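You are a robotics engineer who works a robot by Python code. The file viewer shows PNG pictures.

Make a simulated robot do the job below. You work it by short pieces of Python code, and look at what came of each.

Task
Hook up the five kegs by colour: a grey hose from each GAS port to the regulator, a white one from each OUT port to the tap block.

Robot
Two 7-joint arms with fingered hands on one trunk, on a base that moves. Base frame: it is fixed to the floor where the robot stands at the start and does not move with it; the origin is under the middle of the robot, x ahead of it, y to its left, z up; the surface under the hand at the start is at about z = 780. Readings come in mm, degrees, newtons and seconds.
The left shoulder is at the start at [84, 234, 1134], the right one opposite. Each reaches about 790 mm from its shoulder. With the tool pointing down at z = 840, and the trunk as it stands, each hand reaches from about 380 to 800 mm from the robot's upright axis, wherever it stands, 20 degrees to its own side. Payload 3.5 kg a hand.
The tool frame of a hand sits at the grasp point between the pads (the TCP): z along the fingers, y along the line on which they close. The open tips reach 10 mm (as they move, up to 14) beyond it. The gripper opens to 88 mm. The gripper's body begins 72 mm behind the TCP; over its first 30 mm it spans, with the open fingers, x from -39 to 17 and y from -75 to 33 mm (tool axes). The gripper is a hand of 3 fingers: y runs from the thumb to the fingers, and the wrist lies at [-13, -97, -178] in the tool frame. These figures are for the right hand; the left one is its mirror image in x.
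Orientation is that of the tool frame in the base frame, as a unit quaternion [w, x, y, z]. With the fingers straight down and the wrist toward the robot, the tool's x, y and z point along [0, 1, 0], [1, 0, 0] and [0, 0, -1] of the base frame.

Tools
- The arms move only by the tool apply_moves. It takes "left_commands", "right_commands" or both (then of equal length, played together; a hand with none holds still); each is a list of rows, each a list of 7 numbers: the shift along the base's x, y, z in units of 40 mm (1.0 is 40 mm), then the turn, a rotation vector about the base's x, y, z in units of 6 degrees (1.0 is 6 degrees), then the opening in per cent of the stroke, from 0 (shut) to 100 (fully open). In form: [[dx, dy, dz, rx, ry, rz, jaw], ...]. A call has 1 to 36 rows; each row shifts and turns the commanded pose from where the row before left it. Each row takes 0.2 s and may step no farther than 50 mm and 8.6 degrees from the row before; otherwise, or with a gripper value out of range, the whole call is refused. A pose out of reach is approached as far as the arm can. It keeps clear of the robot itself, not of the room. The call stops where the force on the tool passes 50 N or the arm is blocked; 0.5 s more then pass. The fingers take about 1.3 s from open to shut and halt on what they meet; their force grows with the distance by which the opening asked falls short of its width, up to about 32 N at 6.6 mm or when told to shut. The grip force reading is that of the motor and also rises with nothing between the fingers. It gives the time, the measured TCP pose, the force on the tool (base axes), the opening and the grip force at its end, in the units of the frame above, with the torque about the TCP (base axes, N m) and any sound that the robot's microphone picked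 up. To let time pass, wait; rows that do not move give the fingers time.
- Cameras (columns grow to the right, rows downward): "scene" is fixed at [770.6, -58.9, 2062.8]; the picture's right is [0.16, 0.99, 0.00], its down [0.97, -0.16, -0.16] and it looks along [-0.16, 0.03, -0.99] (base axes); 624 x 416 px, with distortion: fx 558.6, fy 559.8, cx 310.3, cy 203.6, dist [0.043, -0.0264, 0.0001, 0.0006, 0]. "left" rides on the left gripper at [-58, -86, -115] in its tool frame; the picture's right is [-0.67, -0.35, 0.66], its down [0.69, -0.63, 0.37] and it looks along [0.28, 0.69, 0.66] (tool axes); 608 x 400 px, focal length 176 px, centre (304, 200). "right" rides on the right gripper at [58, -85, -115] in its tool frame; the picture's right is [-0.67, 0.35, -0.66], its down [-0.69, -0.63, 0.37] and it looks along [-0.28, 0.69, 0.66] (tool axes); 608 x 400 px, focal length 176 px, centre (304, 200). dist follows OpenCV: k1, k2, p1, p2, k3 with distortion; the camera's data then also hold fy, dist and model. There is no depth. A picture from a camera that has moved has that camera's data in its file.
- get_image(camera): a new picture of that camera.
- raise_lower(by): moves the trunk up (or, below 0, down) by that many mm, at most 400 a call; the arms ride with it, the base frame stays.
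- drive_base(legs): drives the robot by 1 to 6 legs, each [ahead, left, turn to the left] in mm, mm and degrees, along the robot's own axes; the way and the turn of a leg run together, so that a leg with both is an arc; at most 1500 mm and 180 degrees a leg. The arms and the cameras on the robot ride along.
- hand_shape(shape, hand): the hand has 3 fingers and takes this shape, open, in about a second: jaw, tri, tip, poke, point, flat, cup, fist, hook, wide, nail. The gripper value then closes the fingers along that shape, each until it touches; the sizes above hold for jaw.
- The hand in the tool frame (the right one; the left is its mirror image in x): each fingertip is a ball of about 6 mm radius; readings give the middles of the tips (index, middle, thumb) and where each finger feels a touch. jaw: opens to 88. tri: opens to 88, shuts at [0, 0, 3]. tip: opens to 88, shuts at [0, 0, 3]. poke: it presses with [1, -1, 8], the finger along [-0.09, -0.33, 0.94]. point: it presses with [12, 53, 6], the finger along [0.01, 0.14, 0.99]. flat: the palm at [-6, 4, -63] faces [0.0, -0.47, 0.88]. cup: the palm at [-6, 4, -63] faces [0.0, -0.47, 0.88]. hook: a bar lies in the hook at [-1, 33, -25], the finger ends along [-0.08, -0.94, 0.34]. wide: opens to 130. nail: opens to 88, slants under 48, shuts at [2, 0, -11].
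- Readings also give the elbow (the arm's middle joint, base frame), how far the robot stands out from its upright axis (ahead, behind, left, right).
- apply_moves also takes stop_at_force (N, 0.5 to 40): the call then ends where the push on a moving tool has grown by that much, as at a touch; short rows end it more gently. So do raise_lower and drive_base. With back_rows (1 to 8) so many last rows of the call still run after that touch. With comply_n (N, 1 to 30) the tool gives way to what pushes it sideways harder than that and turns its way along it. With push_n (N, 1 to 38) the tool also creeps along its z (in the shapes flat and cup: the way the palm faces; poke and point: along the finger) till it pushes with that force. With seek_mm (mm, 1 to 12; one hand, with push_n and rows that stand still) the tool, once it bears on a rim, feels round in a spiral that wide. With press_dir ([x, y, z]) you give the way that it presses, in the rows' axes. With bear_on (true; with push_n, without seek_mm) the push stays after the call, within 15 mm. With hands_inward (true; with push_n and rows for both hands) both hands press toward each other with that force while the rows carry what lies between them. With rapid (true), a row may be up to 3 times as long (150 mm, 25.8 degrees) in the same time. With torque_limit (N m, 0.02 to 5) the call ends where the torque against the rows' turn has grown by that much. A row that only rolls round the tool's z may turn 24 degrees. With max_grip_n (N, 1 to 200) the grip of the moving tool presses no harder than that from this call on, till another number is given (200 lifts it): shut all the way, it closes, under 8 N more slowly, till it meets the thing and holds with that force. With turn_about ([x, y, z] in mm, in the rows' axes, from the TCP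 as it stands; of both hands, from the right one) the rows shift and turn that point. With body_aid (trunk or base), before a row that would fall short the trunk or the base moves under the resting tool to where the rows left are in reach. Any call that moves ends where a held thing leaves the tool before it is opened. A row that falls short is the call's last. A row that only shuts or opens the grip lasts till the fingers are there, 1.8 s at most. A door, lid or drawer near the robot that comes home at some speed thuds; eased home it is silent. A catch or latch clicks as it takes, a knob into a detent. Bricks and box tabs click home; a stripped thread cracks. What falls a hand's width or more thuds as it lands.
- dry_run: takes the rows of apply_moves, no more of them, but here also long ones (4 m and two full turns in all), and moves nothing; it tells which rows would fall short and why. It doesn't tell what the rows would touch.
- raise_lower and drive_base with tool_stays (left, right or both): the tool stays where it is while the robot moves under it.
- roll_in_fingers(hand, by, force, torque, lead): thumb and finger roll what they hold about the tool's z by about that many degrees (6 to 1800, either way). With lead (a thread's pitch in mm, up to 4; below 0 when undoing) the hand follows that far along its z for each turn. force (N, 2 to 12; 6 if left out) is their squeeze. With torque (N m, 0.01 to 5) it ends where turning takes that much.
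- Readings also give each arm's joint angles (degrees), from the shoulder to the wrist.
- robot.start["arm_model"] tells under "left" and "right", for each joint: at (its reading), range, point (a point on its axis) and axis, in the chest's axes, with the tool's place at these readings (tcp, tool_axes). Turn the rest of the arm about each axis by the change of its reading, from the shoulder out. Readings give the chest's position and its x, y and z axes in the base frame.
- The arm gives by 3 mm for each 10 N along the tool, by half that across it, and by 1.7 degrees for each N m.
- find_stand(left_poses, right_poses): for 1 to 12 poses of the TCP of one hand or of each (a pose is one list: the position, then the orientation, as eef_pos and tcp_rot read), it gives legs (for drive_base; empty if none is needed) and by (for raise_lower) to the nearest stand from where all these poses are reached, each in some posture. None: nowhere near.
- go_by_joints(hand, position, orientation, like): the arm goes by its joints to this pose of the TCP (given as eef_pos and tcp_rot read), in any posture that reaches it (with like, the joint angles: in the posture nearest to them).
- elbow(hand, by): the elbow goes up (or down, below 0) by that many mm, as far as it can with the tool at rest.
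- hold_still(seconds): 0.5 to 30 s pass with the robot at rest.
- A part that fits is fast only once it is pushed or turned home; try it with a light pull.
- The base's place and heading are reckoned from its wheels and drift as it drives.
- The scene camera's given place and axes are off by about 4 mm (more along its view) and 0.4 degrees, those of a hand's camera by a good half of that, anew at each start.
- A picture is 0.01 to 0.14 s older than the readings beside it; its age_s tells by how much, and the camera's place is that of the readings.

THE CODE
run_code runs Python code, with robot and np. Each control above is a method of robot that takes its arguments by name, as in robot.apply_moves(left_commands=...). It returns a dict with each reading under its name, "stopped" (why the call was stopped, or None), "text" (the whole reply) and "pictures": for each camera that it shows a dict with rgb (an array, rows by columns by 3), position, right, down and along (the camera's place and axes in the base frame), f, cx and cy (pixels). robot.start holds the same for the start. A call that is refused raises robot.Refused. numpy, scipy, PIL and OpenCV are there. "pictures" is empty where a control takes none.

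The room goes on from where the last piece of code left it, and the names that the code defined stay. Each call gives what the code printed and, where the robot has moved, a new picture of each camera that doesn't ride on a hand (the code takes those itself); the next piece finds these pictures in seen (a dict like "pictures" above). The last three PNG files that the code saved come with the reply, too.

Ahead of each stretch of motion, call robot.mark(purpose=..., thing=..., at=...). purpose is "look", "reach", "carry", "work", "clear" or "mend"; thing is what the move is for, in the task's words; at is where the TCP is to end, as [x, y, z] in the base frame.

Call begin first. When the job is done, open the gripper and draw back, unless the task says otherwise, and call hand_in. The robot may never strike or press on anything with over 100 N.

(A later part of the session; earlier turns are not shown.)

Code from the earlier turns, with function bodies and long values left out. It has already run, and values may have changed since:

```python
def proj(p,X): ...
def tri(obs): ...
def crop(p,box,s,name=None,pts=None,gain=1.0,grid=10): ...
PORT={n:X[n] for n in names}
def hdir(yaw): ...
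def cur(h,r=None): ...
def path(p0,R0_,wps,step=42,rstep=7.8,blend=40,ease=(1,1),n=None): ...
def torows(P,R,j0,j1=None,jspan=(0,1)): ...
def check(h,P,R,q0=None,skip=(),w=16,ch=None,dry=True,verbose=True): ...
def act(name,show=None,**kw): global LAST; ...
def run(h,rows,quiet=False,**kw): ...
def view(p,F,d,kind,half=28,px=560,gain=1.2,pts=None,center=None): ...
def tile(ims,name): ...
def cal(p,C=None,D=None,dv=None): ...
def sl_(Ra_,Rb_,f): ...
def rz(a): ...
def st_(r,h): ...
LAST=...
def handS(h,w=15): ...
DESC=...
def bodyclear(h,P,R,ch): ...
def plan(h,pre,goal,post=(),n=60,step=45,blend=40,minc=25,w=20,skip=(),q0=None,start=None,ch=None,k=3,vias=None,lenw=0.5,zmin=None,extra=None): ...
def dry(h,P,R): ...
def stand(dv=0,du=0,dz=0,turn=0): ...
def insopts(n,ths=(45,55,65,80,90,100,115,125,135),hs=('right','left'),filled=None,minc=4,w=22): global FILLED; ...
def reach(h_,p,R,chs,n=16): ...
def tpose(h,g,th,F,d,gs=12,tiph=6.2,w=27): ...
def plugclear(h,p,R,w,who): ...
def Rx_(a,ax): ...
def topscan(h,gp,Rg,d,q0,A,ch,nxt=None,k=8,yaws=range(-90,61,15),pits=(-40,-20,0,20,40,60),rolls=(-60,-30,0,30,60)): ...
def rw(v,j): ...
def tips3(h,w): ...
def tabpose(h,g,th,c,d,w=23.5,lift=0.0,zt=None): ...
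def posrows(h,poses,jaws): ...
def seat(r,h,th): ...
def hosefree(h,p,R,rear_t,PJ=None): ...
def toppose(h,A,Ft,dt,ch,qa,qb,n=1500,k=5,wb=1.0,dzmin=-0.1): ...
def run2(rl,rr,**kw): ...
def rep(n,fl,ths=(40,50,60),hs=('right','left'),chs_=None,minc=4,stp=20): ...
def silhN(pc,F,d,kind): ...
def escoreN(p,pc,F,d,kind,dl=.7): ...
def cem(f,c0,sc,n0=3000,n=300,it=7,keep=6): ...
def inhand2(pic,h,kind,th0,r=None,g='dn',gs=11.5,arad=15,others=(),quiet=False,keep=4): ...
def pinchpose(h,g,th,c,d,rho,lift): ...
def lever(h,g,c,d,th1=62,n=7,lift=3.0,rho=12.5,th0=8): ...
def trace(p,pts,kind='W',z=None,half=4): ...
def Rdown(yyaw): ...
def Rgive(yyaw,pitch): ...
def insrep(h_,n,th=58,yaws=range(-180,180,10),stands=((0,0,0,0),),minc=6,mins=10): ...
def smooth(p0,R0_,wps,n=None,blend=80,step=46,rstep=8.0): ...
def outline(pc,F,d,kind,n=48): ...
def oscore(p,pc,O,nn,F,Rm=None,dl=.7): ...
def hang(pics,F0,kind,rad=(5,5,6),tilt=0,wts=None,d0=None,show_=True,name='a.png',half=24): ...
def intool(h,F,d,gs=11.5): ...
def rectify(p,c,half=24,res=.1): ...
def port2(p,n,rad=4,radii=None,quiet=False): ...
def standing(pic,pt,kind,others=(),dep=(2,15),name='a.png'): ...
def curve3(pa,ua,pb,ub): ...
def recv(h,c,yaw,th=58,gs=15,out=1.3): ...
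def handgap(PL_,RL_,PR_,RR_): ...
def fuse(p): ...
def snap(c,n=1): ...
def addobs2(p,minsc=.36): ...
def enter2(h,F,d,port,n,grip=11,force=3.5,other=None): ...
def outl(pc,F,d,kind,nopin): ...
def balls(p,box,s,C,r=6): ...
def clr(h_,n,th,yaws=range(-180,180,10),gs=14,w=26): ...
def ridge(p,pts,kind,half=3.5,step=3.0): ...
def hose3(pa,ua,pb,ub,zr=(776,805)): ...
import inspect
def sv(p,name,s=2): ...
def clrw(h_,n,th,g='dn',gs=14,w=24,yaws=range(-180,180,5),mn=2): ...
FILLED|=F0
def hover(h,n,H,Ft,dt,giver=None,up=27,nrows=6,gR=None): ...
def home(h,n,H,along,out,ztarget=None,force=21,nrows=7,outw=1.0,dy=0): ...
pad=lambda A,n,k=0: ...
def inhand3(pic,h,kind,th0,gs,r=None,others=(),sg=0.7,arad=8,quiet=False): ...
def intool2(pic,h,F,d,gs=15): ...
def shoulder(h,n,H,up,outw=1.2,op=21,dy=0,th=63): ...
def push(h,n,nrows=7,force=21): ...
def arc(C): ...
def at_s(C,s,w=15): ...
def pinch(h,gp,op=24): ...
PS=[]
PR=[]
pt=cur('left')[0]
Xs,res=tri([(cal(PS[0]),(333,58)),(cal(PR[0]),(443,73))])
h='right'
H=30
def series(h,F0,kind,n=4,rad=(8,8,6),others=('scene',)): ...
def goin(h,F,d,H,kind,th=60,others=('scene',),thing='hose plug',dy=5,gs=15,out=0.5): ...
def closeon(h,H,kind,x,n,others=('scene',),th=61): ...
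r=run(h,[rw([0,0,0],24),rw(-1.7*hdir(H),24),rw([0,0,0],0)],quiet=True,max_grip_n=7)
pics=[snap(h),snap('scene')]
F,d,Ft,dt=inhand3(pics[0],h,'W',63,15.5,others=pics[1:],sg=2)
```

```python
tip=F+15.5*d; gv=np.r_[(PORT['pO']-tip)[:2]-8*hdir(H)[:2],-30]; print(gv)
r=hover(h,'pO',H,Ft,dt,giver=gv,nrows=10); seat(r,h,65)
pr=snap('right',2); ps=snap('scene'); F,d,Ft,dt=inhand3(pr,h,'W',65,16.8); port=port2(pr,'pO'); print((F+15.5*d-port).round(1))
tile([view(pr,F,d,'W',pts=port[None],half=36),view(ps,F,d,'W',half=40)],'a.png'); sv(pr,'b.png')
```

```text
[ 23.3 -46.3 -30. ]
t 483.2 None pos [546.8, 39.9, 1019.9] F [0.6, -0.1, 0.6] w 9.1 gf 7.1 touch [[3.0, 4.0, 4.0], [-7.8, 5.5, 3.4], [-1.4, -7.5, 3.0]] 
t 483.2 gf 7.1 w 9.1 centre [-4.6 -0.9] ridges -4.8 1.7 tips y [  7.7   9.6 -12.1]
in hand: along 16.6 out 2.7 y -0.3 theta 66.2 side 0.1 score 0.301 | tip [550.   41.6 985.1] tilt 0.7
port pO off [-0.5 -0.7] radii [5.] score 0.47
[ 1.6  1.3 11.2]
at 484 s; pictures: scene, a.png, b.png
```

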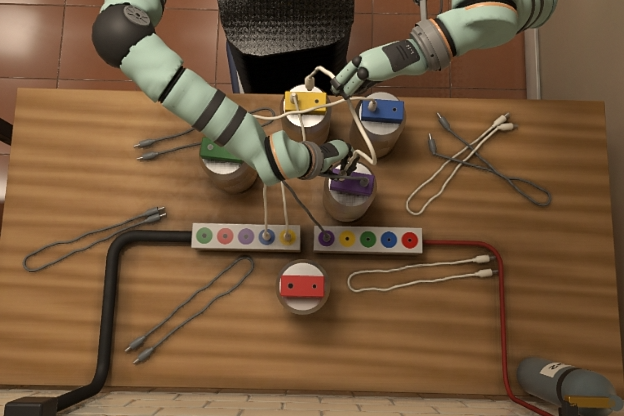

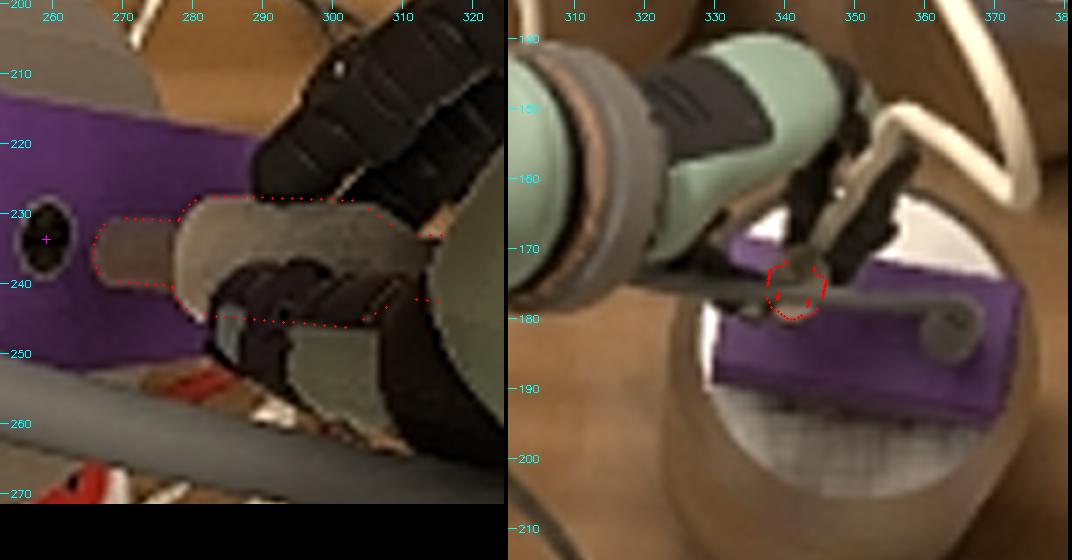

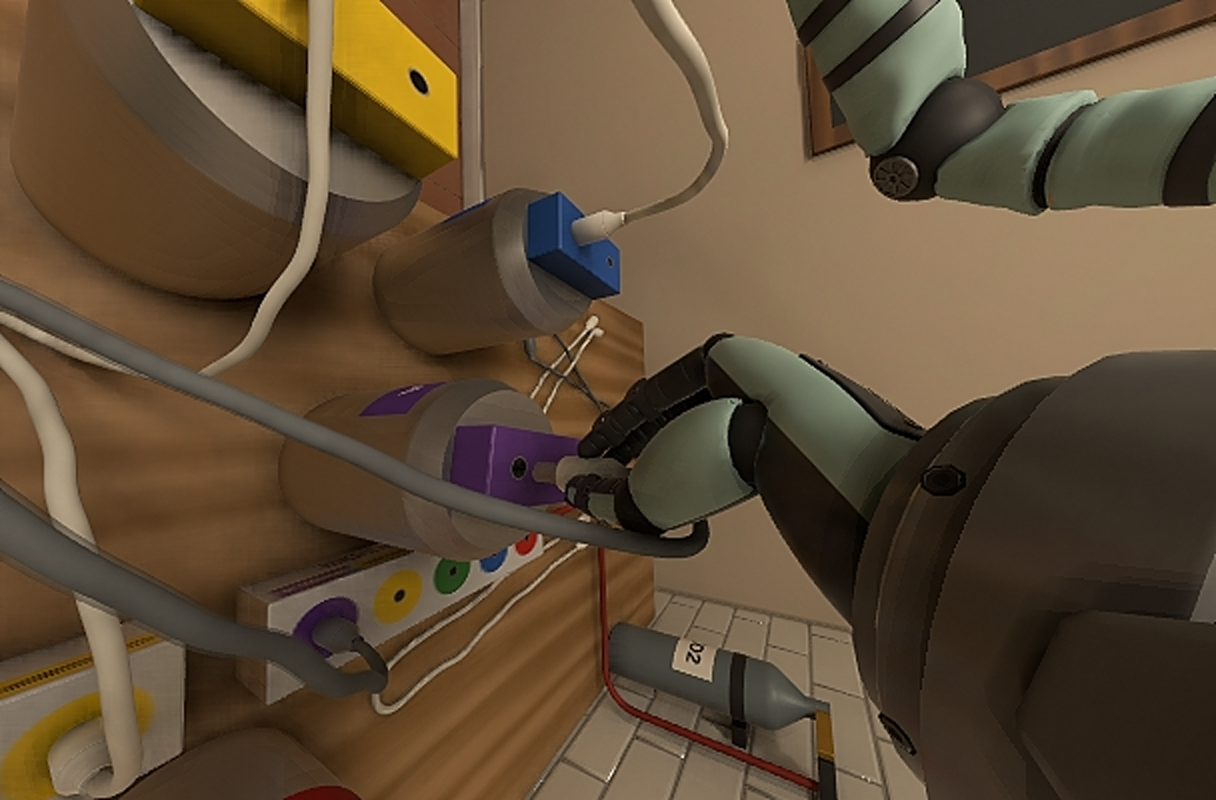

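```python
z0,dep=enter2(h,F,d,port,'pO',grip=7.5); seat(LAST,h,65)
pr=snap('right',2); crop(pr,(245,205,335,275),10,'a.png',gain=2.0,grid=5)
```

```text
aligned, off [-0.1 -1.1 -0.5]
t 486.5 stopped in row 5 (right hand): the force on the tool changed by as much as was asked; the commanded pose now lies on the row's line, as far along as the tool got pos [544.5, 38.0, 1006.3] F [0.1, 0.1, 1.8] w 9.6 gf 7.5 touch [[3.8, 4.0, 4.0], [-8.5, 6.4, 3.3], [-1.5, -8.3, 3.6]] 
depth 2.5
t 486.5 gf 7.5 w 9.6 centre [-4.6 -0.7] ridges -5.7 1.7 tips y [  7.    9.6 -12.2]
at 487 s; pictures: scene, a.png
```

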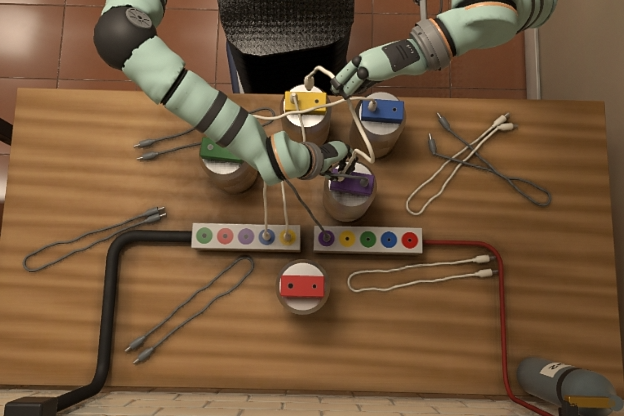

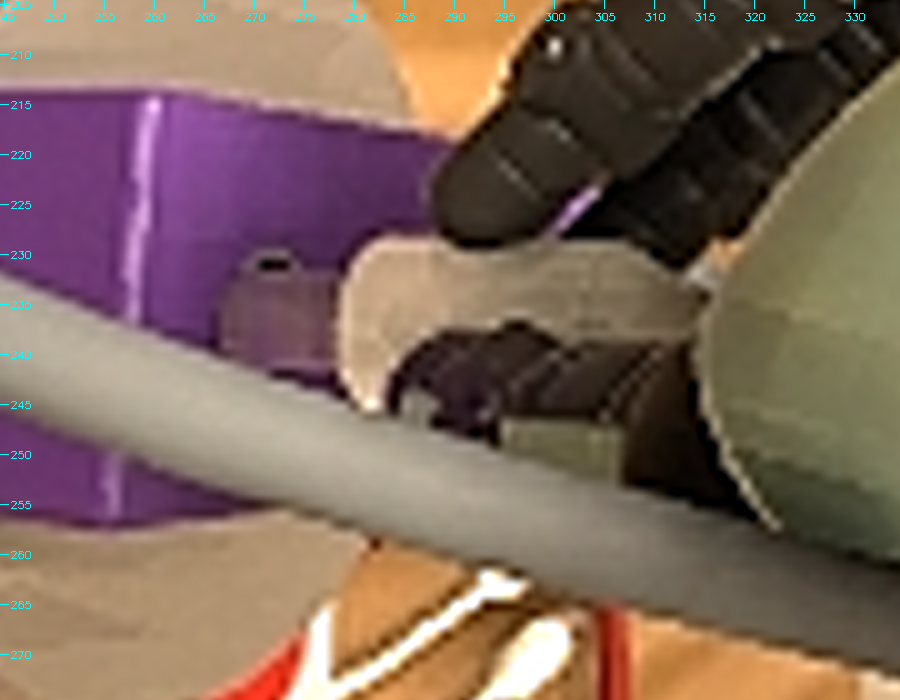

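```python
pr=snap('right',4); pc=cal(pr); F,d,Ft,dt=inhand3(pr,h,'W',66,16.4); print((F+15.5*d-port).round(1), pr['tp'].round(1))
a=np.arange(24)*np.pi/12; ring=port+5.0*np.c_[np.cos(a),np.sin(a),0*a]
crop(pr,(258,222,298,252),20,'a.png',gain=2.2,grid=5,pts=proj(pc,ring)); tile([view(pr,F,d,'W',gain=1.8)],'b.png')
print(proj(pc,np.array([port,port+[0,0,3],port+3*hdir(H),port+3*hdir(H+90)])).round(1)); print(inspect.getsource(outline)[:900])
```

```text
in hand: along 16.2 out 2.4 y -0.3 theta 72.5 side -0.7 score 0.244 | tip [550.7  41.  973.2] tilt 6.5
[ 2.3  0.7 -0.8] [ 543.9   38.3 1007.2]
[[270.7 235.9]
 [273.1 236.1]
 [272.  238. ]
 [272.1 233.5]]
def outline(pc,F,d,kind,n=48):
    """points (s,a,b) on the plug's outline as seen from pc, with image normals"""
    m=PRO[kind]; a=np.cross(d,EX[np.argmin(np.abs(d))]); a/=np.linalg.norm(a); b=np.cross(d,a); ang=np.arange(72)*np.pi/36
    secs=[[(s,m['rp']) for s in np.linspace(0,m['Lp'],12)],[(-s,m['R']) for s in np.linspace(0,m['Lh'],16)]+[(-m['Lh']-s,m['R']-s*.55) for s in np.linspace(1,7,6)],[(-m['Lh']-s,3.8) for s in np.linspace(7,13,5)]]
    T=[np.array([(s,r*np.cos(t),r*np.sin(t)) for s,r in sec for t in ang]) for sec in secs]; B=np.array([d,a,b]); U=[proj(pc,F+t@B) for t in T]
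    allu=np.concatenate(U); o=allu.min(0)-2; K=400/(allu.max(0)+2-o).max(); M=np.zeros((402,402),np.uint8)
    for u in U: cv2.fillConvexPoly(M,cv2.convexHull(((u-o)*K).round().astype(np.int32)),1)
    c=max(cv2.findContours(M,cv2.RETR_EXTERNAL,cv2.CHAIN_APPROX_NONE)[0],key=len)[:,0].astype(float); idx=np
at 487 s; pictures: a.png, b.png
```

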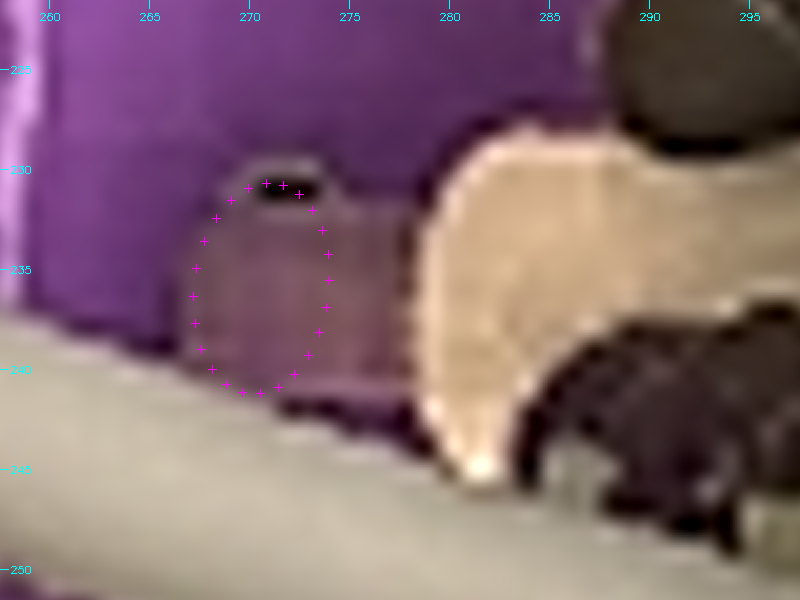

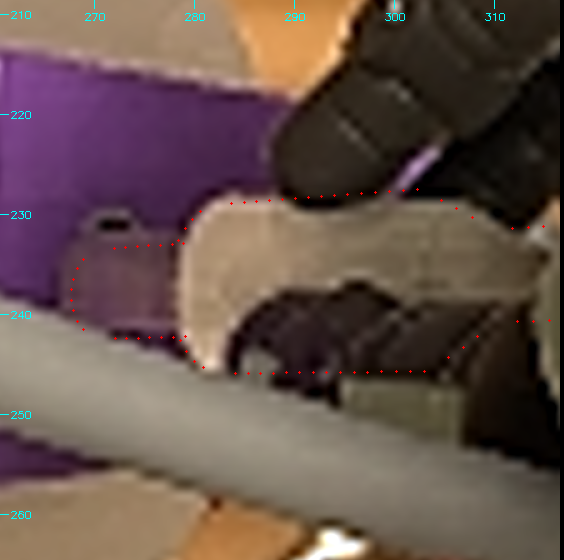

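```python
v=0.4*hdir(H)+2.2*hdir(H+90)
r=run(h,[rw([0,0,2],0),rw(v,0)]+[rw([0,0,-2.5],0)]*5,quiet=True,stop_at_force=4); st_(r,h); dep=z0-r[h+'_eef_pos'][2]; print('depth',dep); seat(r,h,65)
pr=snap('right',2); crop(pr,(245,205,335,275),10,'a.png',gain=2.0,grid=5)
```

```text
t 489.0 stopped in row 7 (right hand): the force on the tool changed by as much as was asked; the commanded pose now lies on the row's line, as far along as the tool got pos [542.8, 38.4, 1000.1] F [-0.5, -0.5, 0.2] w 9.1 gf 6.8 touch [[2.2, 4.1, 4.4], [-6.8, 6.8, 2.7], [-2.2, -7.4, 2.3]] 
depth 8.657768084667964
t 489.0 gf 6.8 w 9.1 centre [-5.7 -0.2] ridges -5.1 3.3 tips y [  4.8  11.5 -11. ]
at 489 s; pictures: scene, a.png
```

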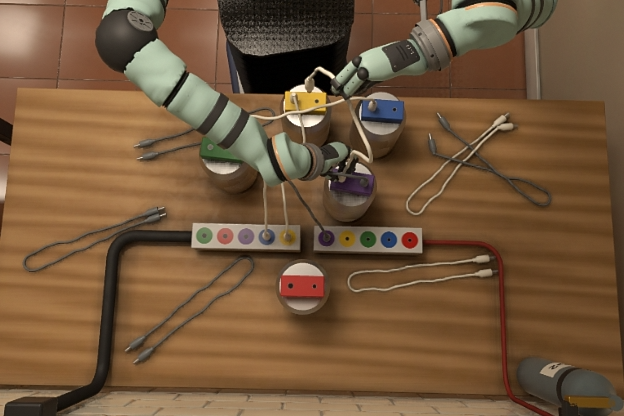

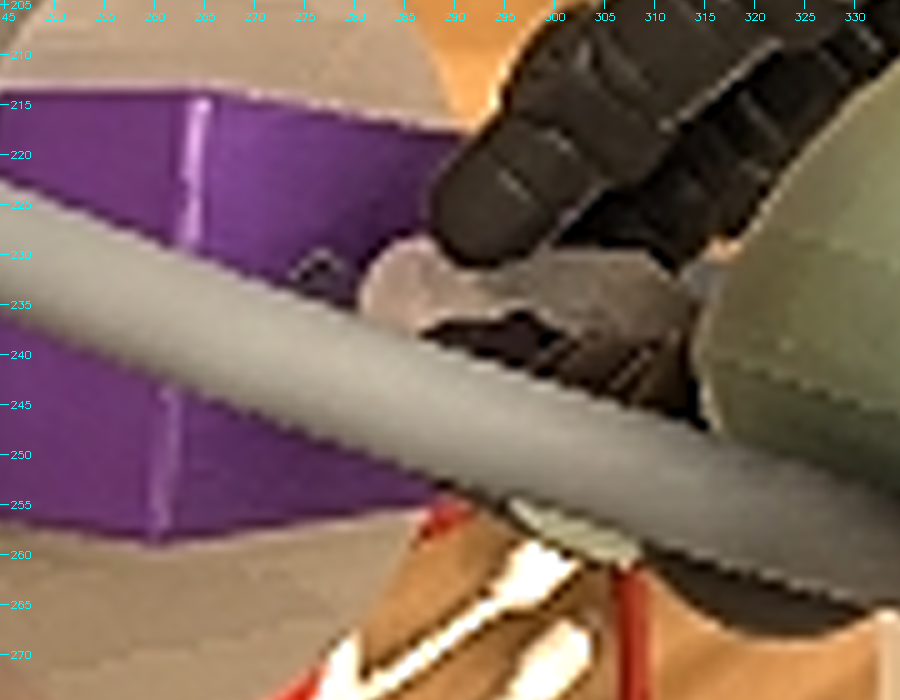

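```python
def shoulder(h,n,H,up,outw=1.2,op=21,dy=0,th=63):
    p0,R0_=cur(h); v=np.array([0,0,up])+outw*hdir(H)+dy*R0_[:,1]
    robot.mark(purpose='work',thing='push the plug home into '+DESC[n],at=[float(x) for x in p0+v-[0,0,11]])
    r=run(h,[rw([0,0,0],op),rw(v/2,op),rw(v/2,op),rw([0,0,0],0)],quiet=True,max_grip_n=18); st_(r,h); s_=seat(r,h,th); print('TCP over port %.1f'%(r[h+'_eef_pos'][2]-PORT[n][2]))
    T=np.array(r[h+'_fingertips']); return s_ is not None and T[0,1]-T[2,1]>17 and T[1,1]-T[2,1]>15 and -5.6<s_[0]<1.0
ok=shoulder(h,'pO',H,11.5,outw=3.2,th=65); print(ok)
if ok: r=push(h,'pO',7)
pr=snap('right',2); crop(pr,(245,205,335,275),10,'a.png',gain=2.0,grid=5)
```

```text
t 491.9 None pos [546.5, 40.1, 1011.6] F [-0.6, -1.9, 0.3] w 4.7 gf 15.6 touch [[1.3, 5.3, 4.1], [-7.7, 5.8, 4.4], [-2.2, -6.1, 3.8]] 
t 491.9 gf 15.6 w 4.7 centre [-6.3 -0.4] ridges -6.0 1.0 tips y [ 6.4  8.6 -9.7]
TCP over port 37.7
False
at 492 s; pictures: scene, a.png
```

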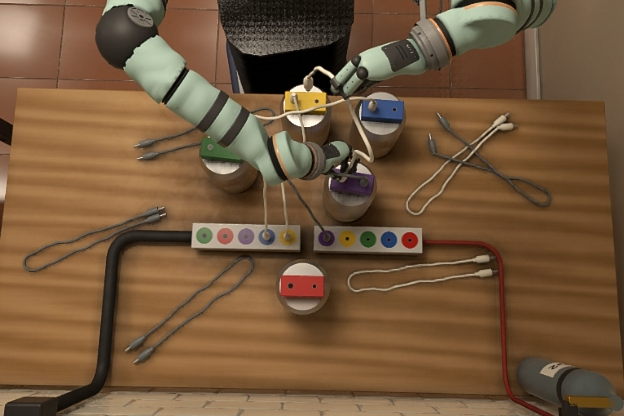

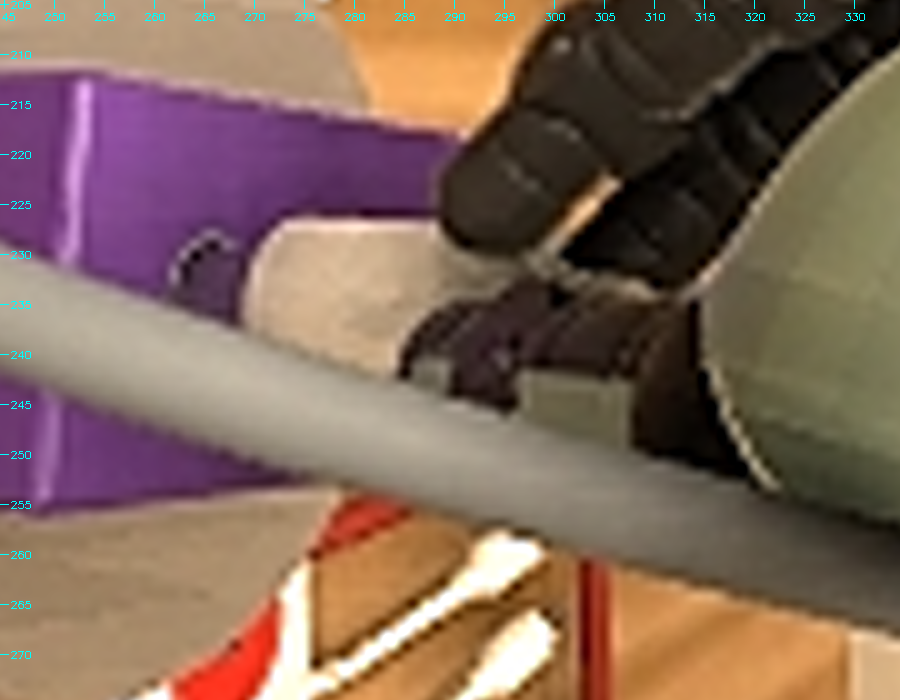

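```python
ok=shoulder(h,'pO',H,-1.5,outw=2.2,th=65); print(ok, LAST['right_fingertips'])
pr=snap('right',2); crop(pr,(245,205,335,275),10,'a.png',gain=2.0,grid=5)
```

```text
t 494.4 None pos [549.0, 42.8, 1010.5] F [-0.5, 0.5, 0.5] w 9.9 gf 7.5 touch [None, [-5.3, 4.3, 4.6], [-0.3, -9.8, 4.0]] 
touch [None, [-5.3, 4.3, 4.6], [-0.3, -9.8, 4.0]] tips [[2.2, 11.1], [-10.0, 5.4], [-0.8, -15.3]]
TCP over port 36.6
False [[4.5, 11.1, 4.4], [-9.2, 5.4, 3.9], [0.1, -15.3, 2.2]]
at 495 s; pictures: scene, a.png
```

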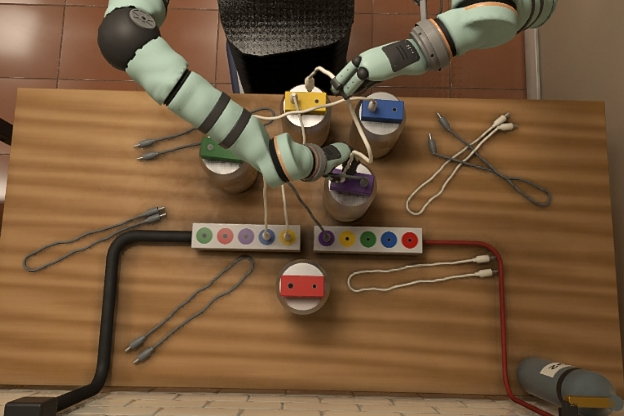

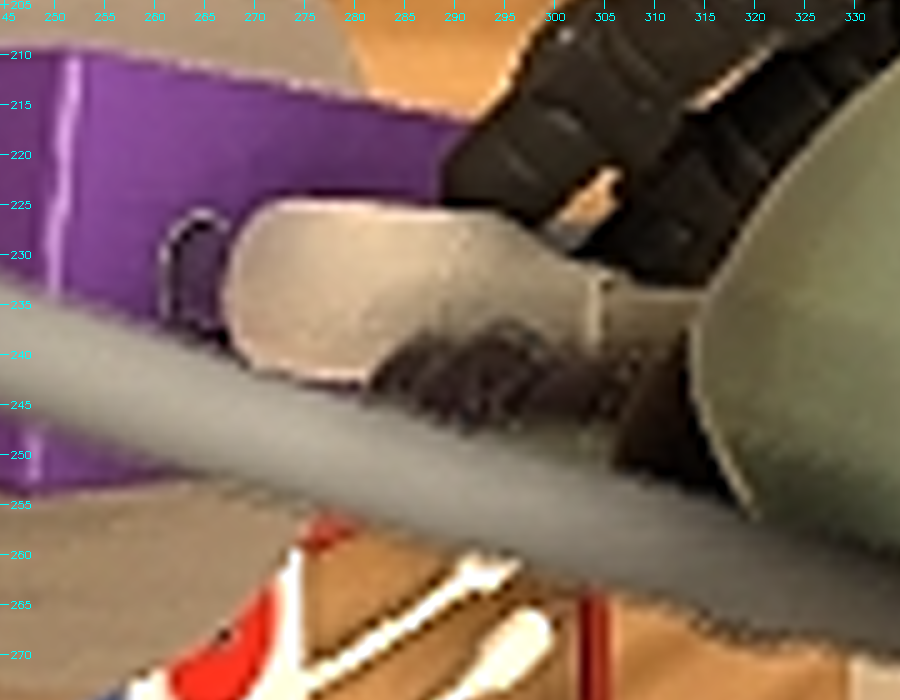

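```python
r=act('hold_still',seconds=0.5); st_(r,h); seat(r,h,65); print(r['right_fingertips'])
pr=snap('right',2); crop(pr,(245,205,335,275),10,'a.png',gain=2.0,grid=5)
```

```text
t 495.3 None pos [548.9, 42.5, 1010.8] F [-0.4, -0.7, 0.5] w 4.5 gf 12.6 touch [[4.1, 5.5, 4.5], [-6.1, 3.1, 3.3], [-0.9, -8.8, 4.3]] 
t 495.3 gf 12.6 w 4.5 centre [-0.8 -1.5] ridges -6.3 1.2 tips y [  8.8   5.4 -12.4]
[[5.5, 8.8, 3.8], [-9.3, 5.4, 2.8], [0.0, -12.4, 2.6]]
at 495 s; pictures: scene, a.png
```

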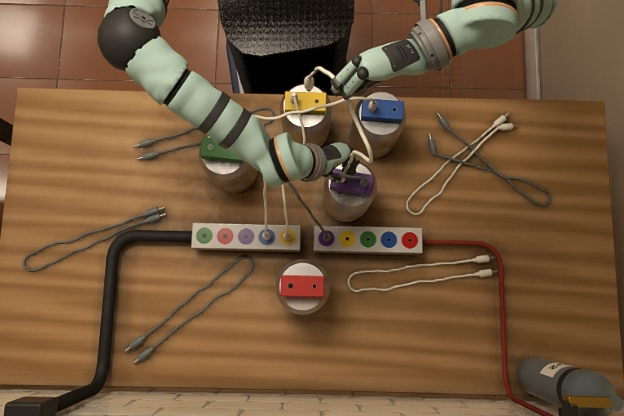

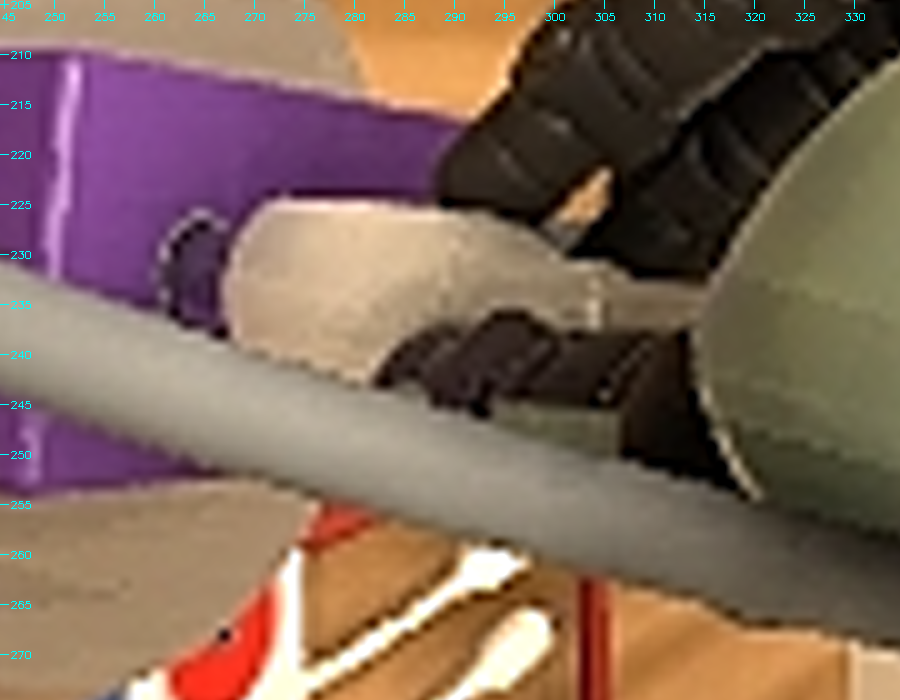

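```python
def push(h,n,nrows=7,force=21,side=(0,0,0)):
    z1=cur(h)[0][2]; s=np.array(side,float)/3; r=run(h,[rw(s+[0,0,-2.5],0)]*3+[rw([0,0,-2.5],0)]*(nrows-3),quiet=True,stop_at_force=force); st_(r,h); print('went %.1f'%(z1-r[h+'_eef_pos'][2]),'TCP over port %.1f'%(r[h+'_eef_pos'][2]-PORT[n][2])); return r
r=push(h,'pO',7,side=-1.5*hdir(H)-1.0*hdir(H+90))
pr=snap('right',2); crop(pr,(245,205,335,275),10,'a.png',gain=2.0,grid=5)
```

```text
t 496.9 None pos [545.6, 40.4, 999.8] F [-4.8, -2.3, 15.2] w 0.7 gf 17.8 touch [[1.8, 5.3, 3.5], [-9.3, 2.9, 4.3], [-3.9, -9.0, 3.3]] snap
went 11.0 TCP over port 25.9
at 497 s; pictures: scene, a.png
```

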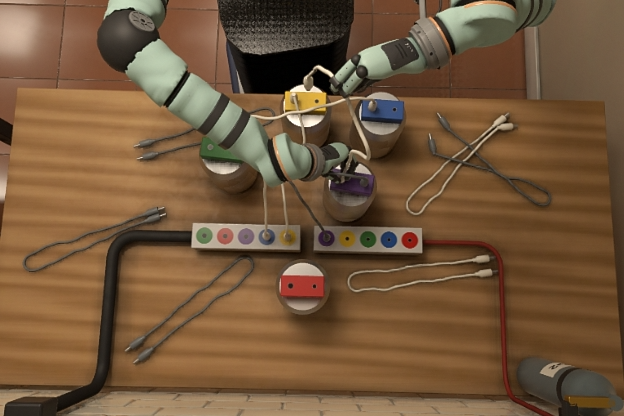

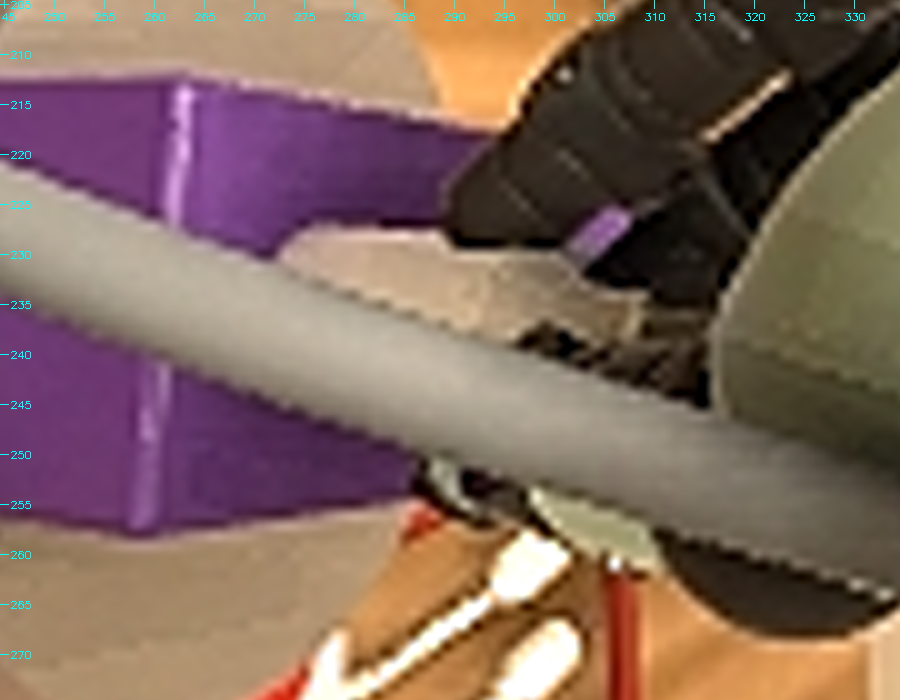

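```python
FILLED.add('pO'); h='right'
def hosegap(h,P,R,pts,w=30):
    S=handS(h,w); pts=np.array(pts,float); t=np.linspace(0,len(pts)-1,len(pts)*6); X=np.stack([np.interp(t,np.arange(len(pts)),pts[:,k]) for k in range(3)],1)
    return np.array([np.min(np.linalg.norm((S[:,:3]@R_.T+p)[:,None]-X[None],axis=2)-S[:,3:4])-3 for p,R_ in zip(P,R)]).round().astype(int)
pr0=PR[0]; ps0=PS[0]
ua=[(372,104),(368,98),(350,98),(330,104),(300,111),(275,118),(255,116),(243,122),(241,132),(250,148),(262,168),(264,195),(266,235)]
ub=[(316,133),(335,131),(350,120),(340,100),(322,80),(316,55),(312,22),(298,13),(282,25),(272,60),(260,115),(240,160),(205,210),(170,237),(135,244)]
W1c=np.r_[curve3(ps0,ua[:8],pr0,ub[:8]),curve3(ps0,ua[6:],pr0,ub[8:])]; print(W1c.round().astype(int).tolist())
Xs_=Xs+(cur('left')[0]-pt); print(Xs_.round())
H2=45; SF=PORT['Tp']+[4,-8,72]; pg,Rg=recv(h,SF,H2,th=61); pg=pg-5*Rg[:,1]; pre_=pg-38*hdir(H2)+[0,0,42]
p0,R0_=cur(h); p0=p0+[0,0,0]
PRr,RRr=path(p0,R0_,[(p0-20*hdir(30)+[0,0,30],R0_),(np.array([530,15,1105.]),R0_),(np.array([560,-100,1125.]),sl_(R0_,Rg,.5)),(np.array([585,-215,1060.]),Rg),(pre_,Rg)],step=36,blend=35)
Pq,Rq=path(pre_,Rg,[(pg,Rg),recv(h,PORT['Tp']+[0,0,5],H2,th=64)],step=20); PP,RR_=np.concatenate([PRr,Pq[1:]]),np.concatenate([RRr,Rq[1:]]); check(h,PP,RR_,w=30,skip=('pO','Tp'))
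print('short',hosegap(h,PRr,RRr,Xs_+np.array([[0,0,-28],[0,0,100]]))-4); print('W1',hosegap(h,PP,RR_,W1c[:,:3]))
psi,pit=-20,30; Rl=Rgive(psi,pit); gl=SF+97*hdir(psi+90)+[0,0,190]; p0,R0_=cur('left')
PLl,RLl=smooth(p0,R0_,[(np.array([625,-75,1295.]),Rgive(-28,36)),(gl,Rl)],blend=80); Pq,Rq=path(gl,Rl,[(gl-[4,-8,72],Rl)]); check('left',np.concatenate([PLl,Pq[1:]]),np.concatenate([RLl,Rq[1:]]))
print(handgap(gl[None],Rl[None],pre_[None],Rg[None]),hosegap('left',Pq,Rq,W1c[:,:3],w=5))
```

```text
[[415, 128, 993, 1], [421, 116, 1039, 0], [425, 71, 1077, 0], [434, -10, 1080, 0], [436, -58, 1073, 0], [434, -87, 1078, 0], [439, -120, 1088, 0], [437, -127, 1081, 1], [429, -117, 1062, 0], [464, -128, 1062, 0], [494, -116, 1043, 0], [528, -109, 1015, 0], [576, -115, 978, 0], [607, -121, 931, 0], [622, -127, 872, 0]]
[ 416.   -3. 1167.]
rows 23 hand clear (21.4, 'plugpG', [-10.0, 36.0, -17.0]) at 0 | sim err 0 margin 23 arm clear 96@0 minJ6 48 end [ 105.   48. -122.   56.  -28.   82.    8.] elbow [ 375. -342. 1136.]
  dry: every row is in reach
short [ 87  79  68  60  58  62  79 103 130 157 185 212 228 237 245 250]
W1 [32 37 42 60 72 80 88 89 78 71 73 84 84 71 65 64 60 51 42 35 29 26 26 27]
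rows 20 hand clear (67.4, 'plugpO', [26.0, -62.0, -109.0]) at 20 | sim err 0 margin 26 arm clear 76@19 minJ6 55 end [112.  34. -86.  88.  53. -64. 103.] elbow [ 390.  255. 1166.]
  dry: left hand would fall short: row 13, 14, 15, 16, 17, 19, 20 (row 13: the arm would meet the other arm; short by 16.0 mm and 1.0 degrees; the last pose is in reach with the trunk moved by -100.0 mm; with body_aid the robot looks for a place from which the rows a
[136.9] [71 50 23]
at 497 s; pictures: scene
```

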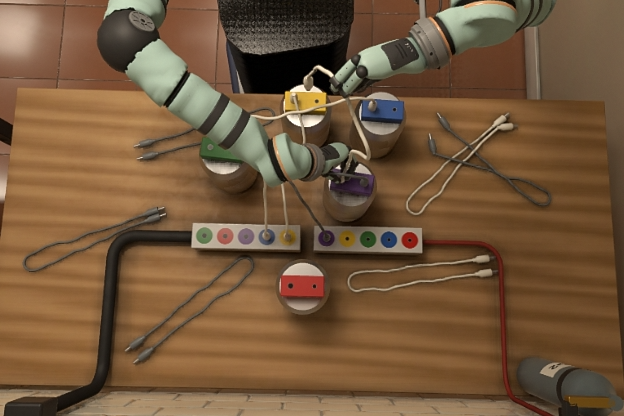

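```python
def padto(A,n,k=0):
    A=[A[0]]*k+list(A); return np.array(A+[A[-1]]*(n+1-len(A)))
psi,pit=-18,24; Rl=Rgive(psi,pit); gl=SF+97*hdir(psi+90)+[0,0,190]; H=H2
robot.mark(purpose='clear',thing='plug in the purple keg OUT port',at=[float(v) for v in pre_])
r=run('right',[rw([0,0,4.5],30),rw([0,0,0],30),rw([0,0,0],30)],quiet=True); st_(r,'right')
p0,R0_=cur('right'); PRr,RRr=path(p0,R0_,[(p0-20*hdir(30)+[0,0,30],R0_),(np.array([530,15,1105.]),R0_),(np.array([560,-100,1125.]),sl_(R0_,Rg,.5)),(np.array([585,-215,1060.]),Rg),(pre_,Rg)],step=36,blend=35)
p0,R0_=cur('left'); PLl,RLl=smooth(p0,R0_,[(np.array([622,-75,1295.]),Rgive(-26,36)),(gl,Rl)],blend=80,n=22)
k=7; n=len(PLl)-1+k; print(handgap(padto(PLl,n,k),padto(RLl,n,k),padto(PRr,n),padto(RRr,n)).round())
rr=torows(PRr,RRr,30,34); rl=[[0]*7]*k+torows(PLl,RLl,0)
print(robot.dry_run(left_commands=rl,right_commands=rr+[rw([0,0,0],34)]*(len(rl)-len(rr)))['text'][:300])
robot.mark(purpose='carry',thing='white hose to the tap block purple port',at=[float(v) for v in gl])
r=run2(rl,rr); st_(r,'left'); st_(r,'right')
r=act('hold_still',seconds=3)
ps=snap('scene'); pr=snap('right'); pl=snap('left'); sv(pr,'a.png'); sv(pl,'b.png')
```

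```text
t 498.3 None pos [548.8, 39.6, 995.9] F [-0.5, 0.1, -0.4] w 23.8 gf 0.1 touch None 
[152. 143. 127. 105.  94. 114. 140. 157. 183. 214. 244. 273. 297. 313. 322. 315. 301. 287. 271. 251. 229. 209. 190. 172. 159. 149. 142. 139. 137. 137.]
every row is in reach
left fingertips at the last pose, as now bent (base frame): [[645.0, -94.0, 1103.0], [627.0, -77.0, 1136.0], [633.0, -88.0, 1099.0]]
right fingertips at the last pose, as now bent (base frame): [[573.0, -200.0, 958.0], [585.0, -192.0, 966.0], [607.0, -227.0, 962.0]]
t 505.6 None pos [645.1, -90.7, 1092.1] F [0.5, 0.2, 0.0] w 0.0 gf 11.5 touch None 
t 505.6 None pos [591.1, -213.1, 962.8] F [-0.3, 0.0, -0.3] w 30.1 gf 0.0 touch None
at 509 s; pictures: scene, a.png, b.png
```

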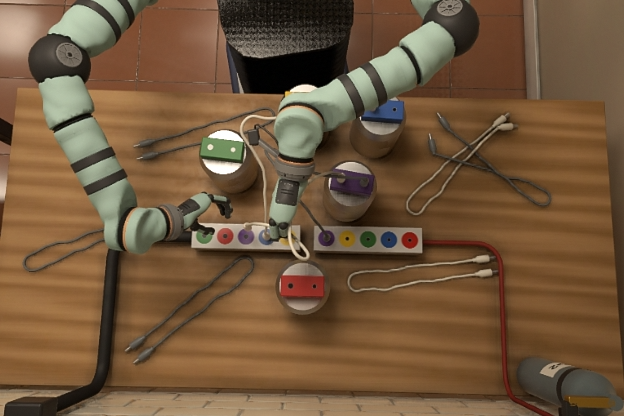

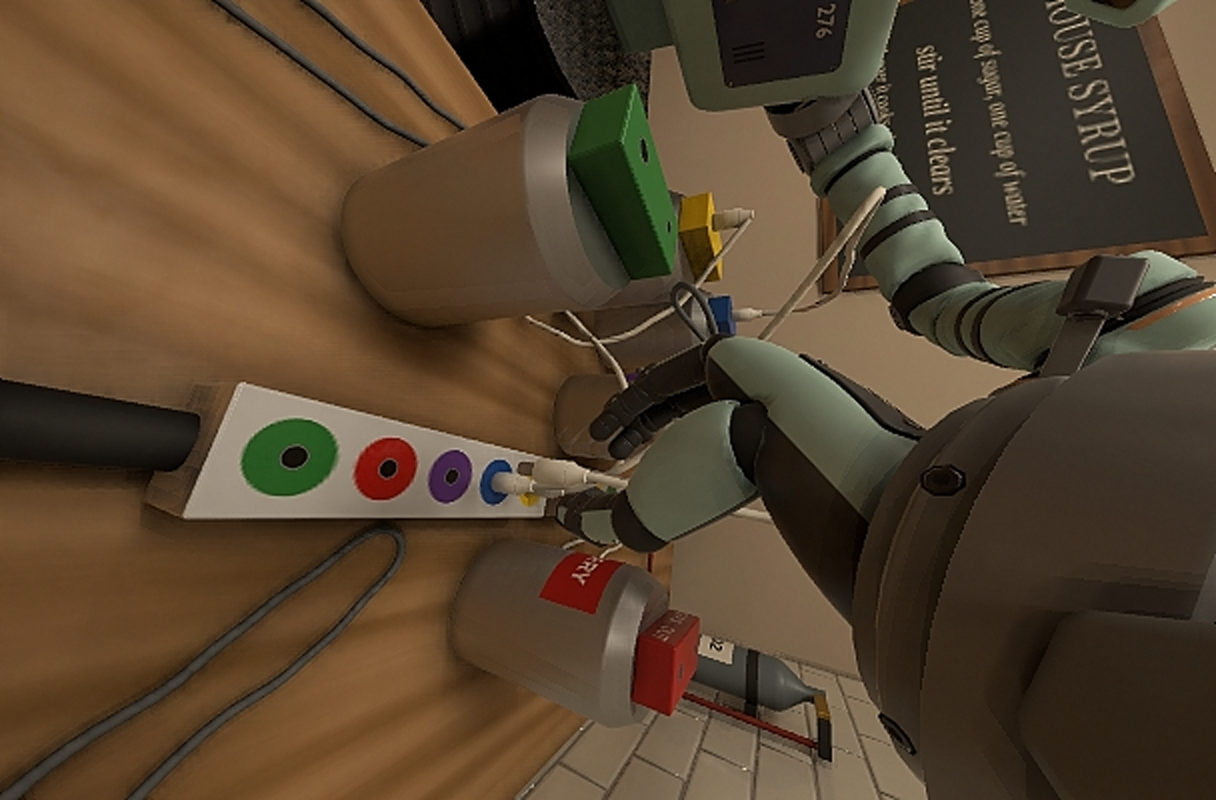

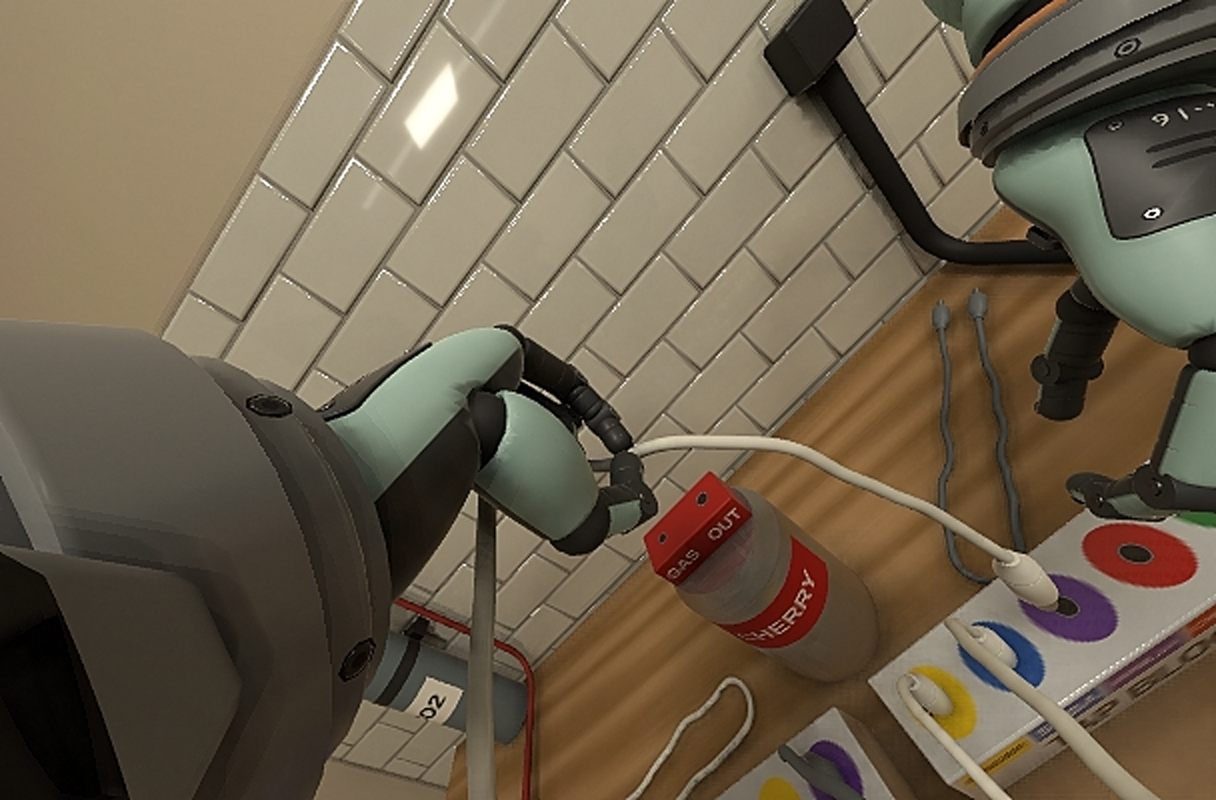

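```python
X,res=tri([(cal(pl),(513,289)),(cal(pr),(278,237))]); print(X.round(1),res)
F,d=hang([pr,pl,ps],X-[0,0,11],'W',rad=(4,4,5),tilt=8,wts=[1,.8,.5]); print((F-cur('left')[0]).round())
```

```text
[ 603.1 -162.9  907.2] [array([-1. , -0.5]), array([-0.1, -0.5])]
front [ 602.5 -162.3  894.8] d [0.01, -0.01, -1.0] scores [0.4, 0.42, 0.38]
[ -43.  -72. -197.]
at 509 s; pictures: a.png
```

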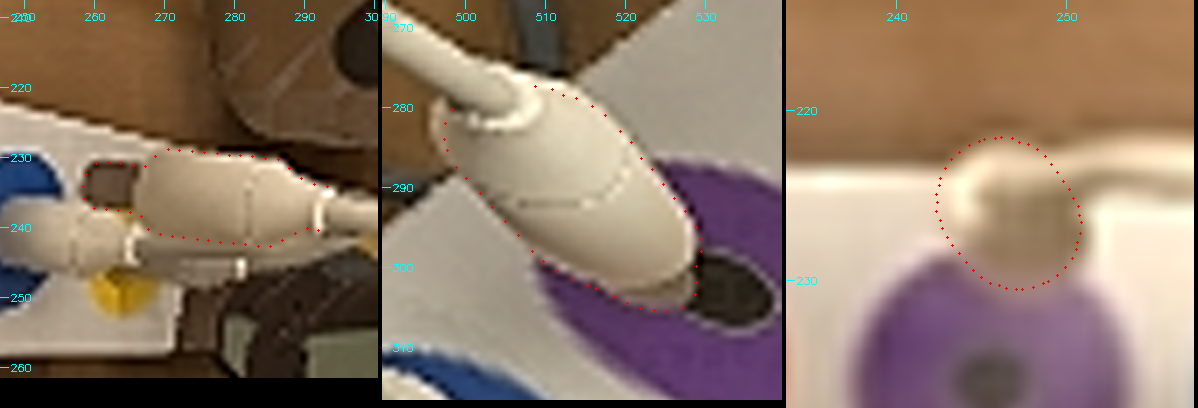

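```python
def goin(h,F,d,H,kind,th=61,others=('scene',),thing='hose plug',dy=5,gs=15.5,out=1.0):
    pg,Rg=recv(h,F,H,th=th,gs=gs,out=out); pg=pg-dy*Rg[:,1]-gs*np.array([d[0],d[1],0])
    p0,R0_=cur(h); P,R=path(p0,R0_,[(pg-14*hdir(H)+[0,0,3],Rg),(pg,Rg)],step=15,blend=15); check(h,P,R,w=30)
    robot.mark(purpose='reach',thing=thing,at=[float(v) for v in pg])
    r=run(h,torows(P,R,34),quiet=True); st_(r,h); print((cur(h)[0]-pg).round(1))
    pics=[snap(h,2)]+[snap(c) for c in others]; F2,d2=hang(pics,F,kind,rad=(3,3,3),tilt=3,wts=[1]+[.6]*len(others)); a=intool2(pics[0],h,F,d,15); b=intool2(pics[0],h,F2,d2,15); goin.x=(np.array(a)+2*np.array(b))/3; print('use',goin.x.round(1))
    return F2,d2
h='right'
F,d=goin(h,F,d,H,'W',others=('scene','left'),thing='white hose plug for the tap block purple port')
```

```text
rows 7 hand clear (46.9, 'kegg', [4.0, 34.0, -51.0]) at 5 | sim err 0 margin 22 arm clear 131@6 minJ6 79 end [ 116.   55. -123.   67.  -26.   79.   12.] elbow [ 362. -364. 1178.]
  dry: every row is in reach
t 510.9 None pos [603.0, -167.2, 912.7] F [-0.5, 0.2, 0.1] w 30.1 gf 0.1 touch None 
[-1.   0.3 -0.3]
front [ 602.5 -162.8  894.5] d [-0.0, -0.03, -1.0] scores [0.38, 0.36, 0.26]
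plug in tool: along 15.0 out 1.0 y 4.6 theta 61.3
plug in tool: along 15.3 out 1.2 y 4.2 theta 59.5
use [15.2  1.1  4.4]
at 511 s; pictures: scene, a.png
```

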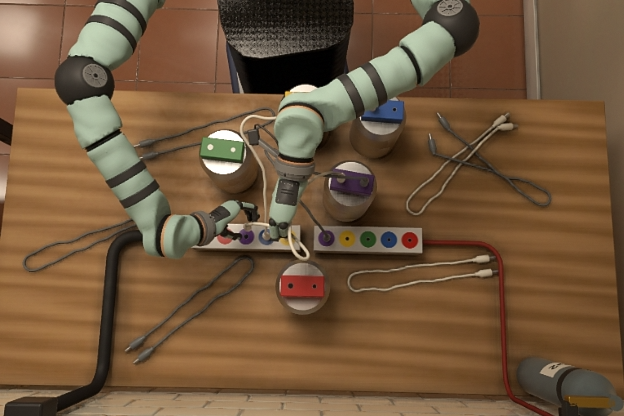

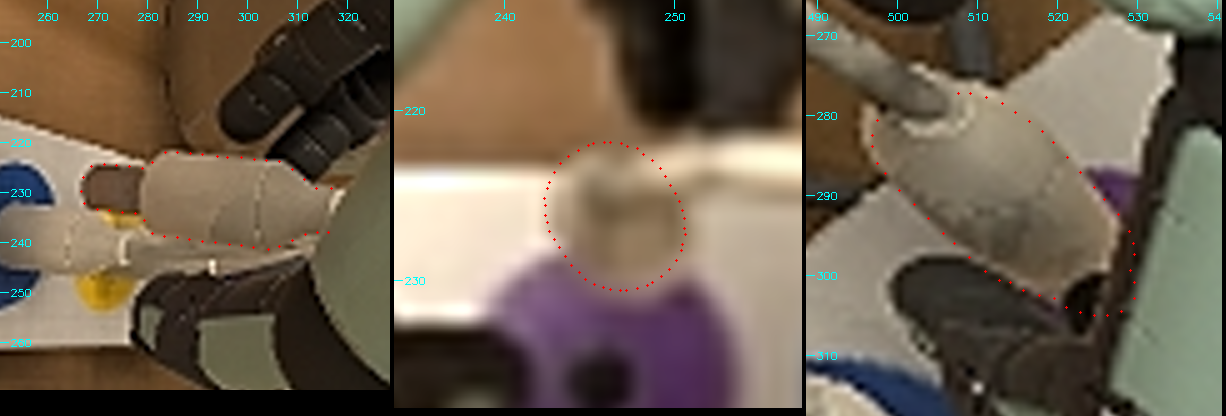

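```python
def closeon(h,H,kind,x,others=('scene',),th=61,out=1.0):
    al,ou,yy=x; v=(ou-out)*hdir(H)+np.clip(yy-5,-2,2)*cur(h)[1][:,1]*.5+[0,0,(15.5-al)*.7]
    r=run(h,([rw(v,34)] if abs(ou-out)>0.7 or np.linalg.norm(v)>2 else [])+[rw([0,0,0],0)],quiet=True,max_grip_n=7); st_(r,h); seat(r,h,th)
    pics=[snap(h,2)]+[snap(c) for c in others]; F,d,Ft,dt=inhand3(pics[0],h,kind,th+1,15.5,others=pics[1:],sg=2)
    tile([view(p,F,d,kind) for p in pics],'a.png'); return F,d,Ft,dt
F,d,Ft,dt=closeon(h,H,'W',goin.x,others=('scene','left'))
```

```text
t 512.4 None pos [602.9, -167.4, 912.4] F [0.6, 0.6, 0.3] w 10.9 gf 7.5 touch [[4.8, 5.9, 2.7], [-7.1, 4.7, 1.1], [1.0, -9.2, 1.9]] 
t 512.4 gf 7.5 w 10.9 centre [-1.7 -0.9] ridges -6.5 0.8 tips y [  9.9   8.4 -13. ]
in hand: along 15.9 out -3.5 y -1.1 theta 64.0 side 0.9 score 0.569 | tip [ 603.7 -168.   878.1] tilt 3.2
at 512 s; pictures: scene, a.png
```

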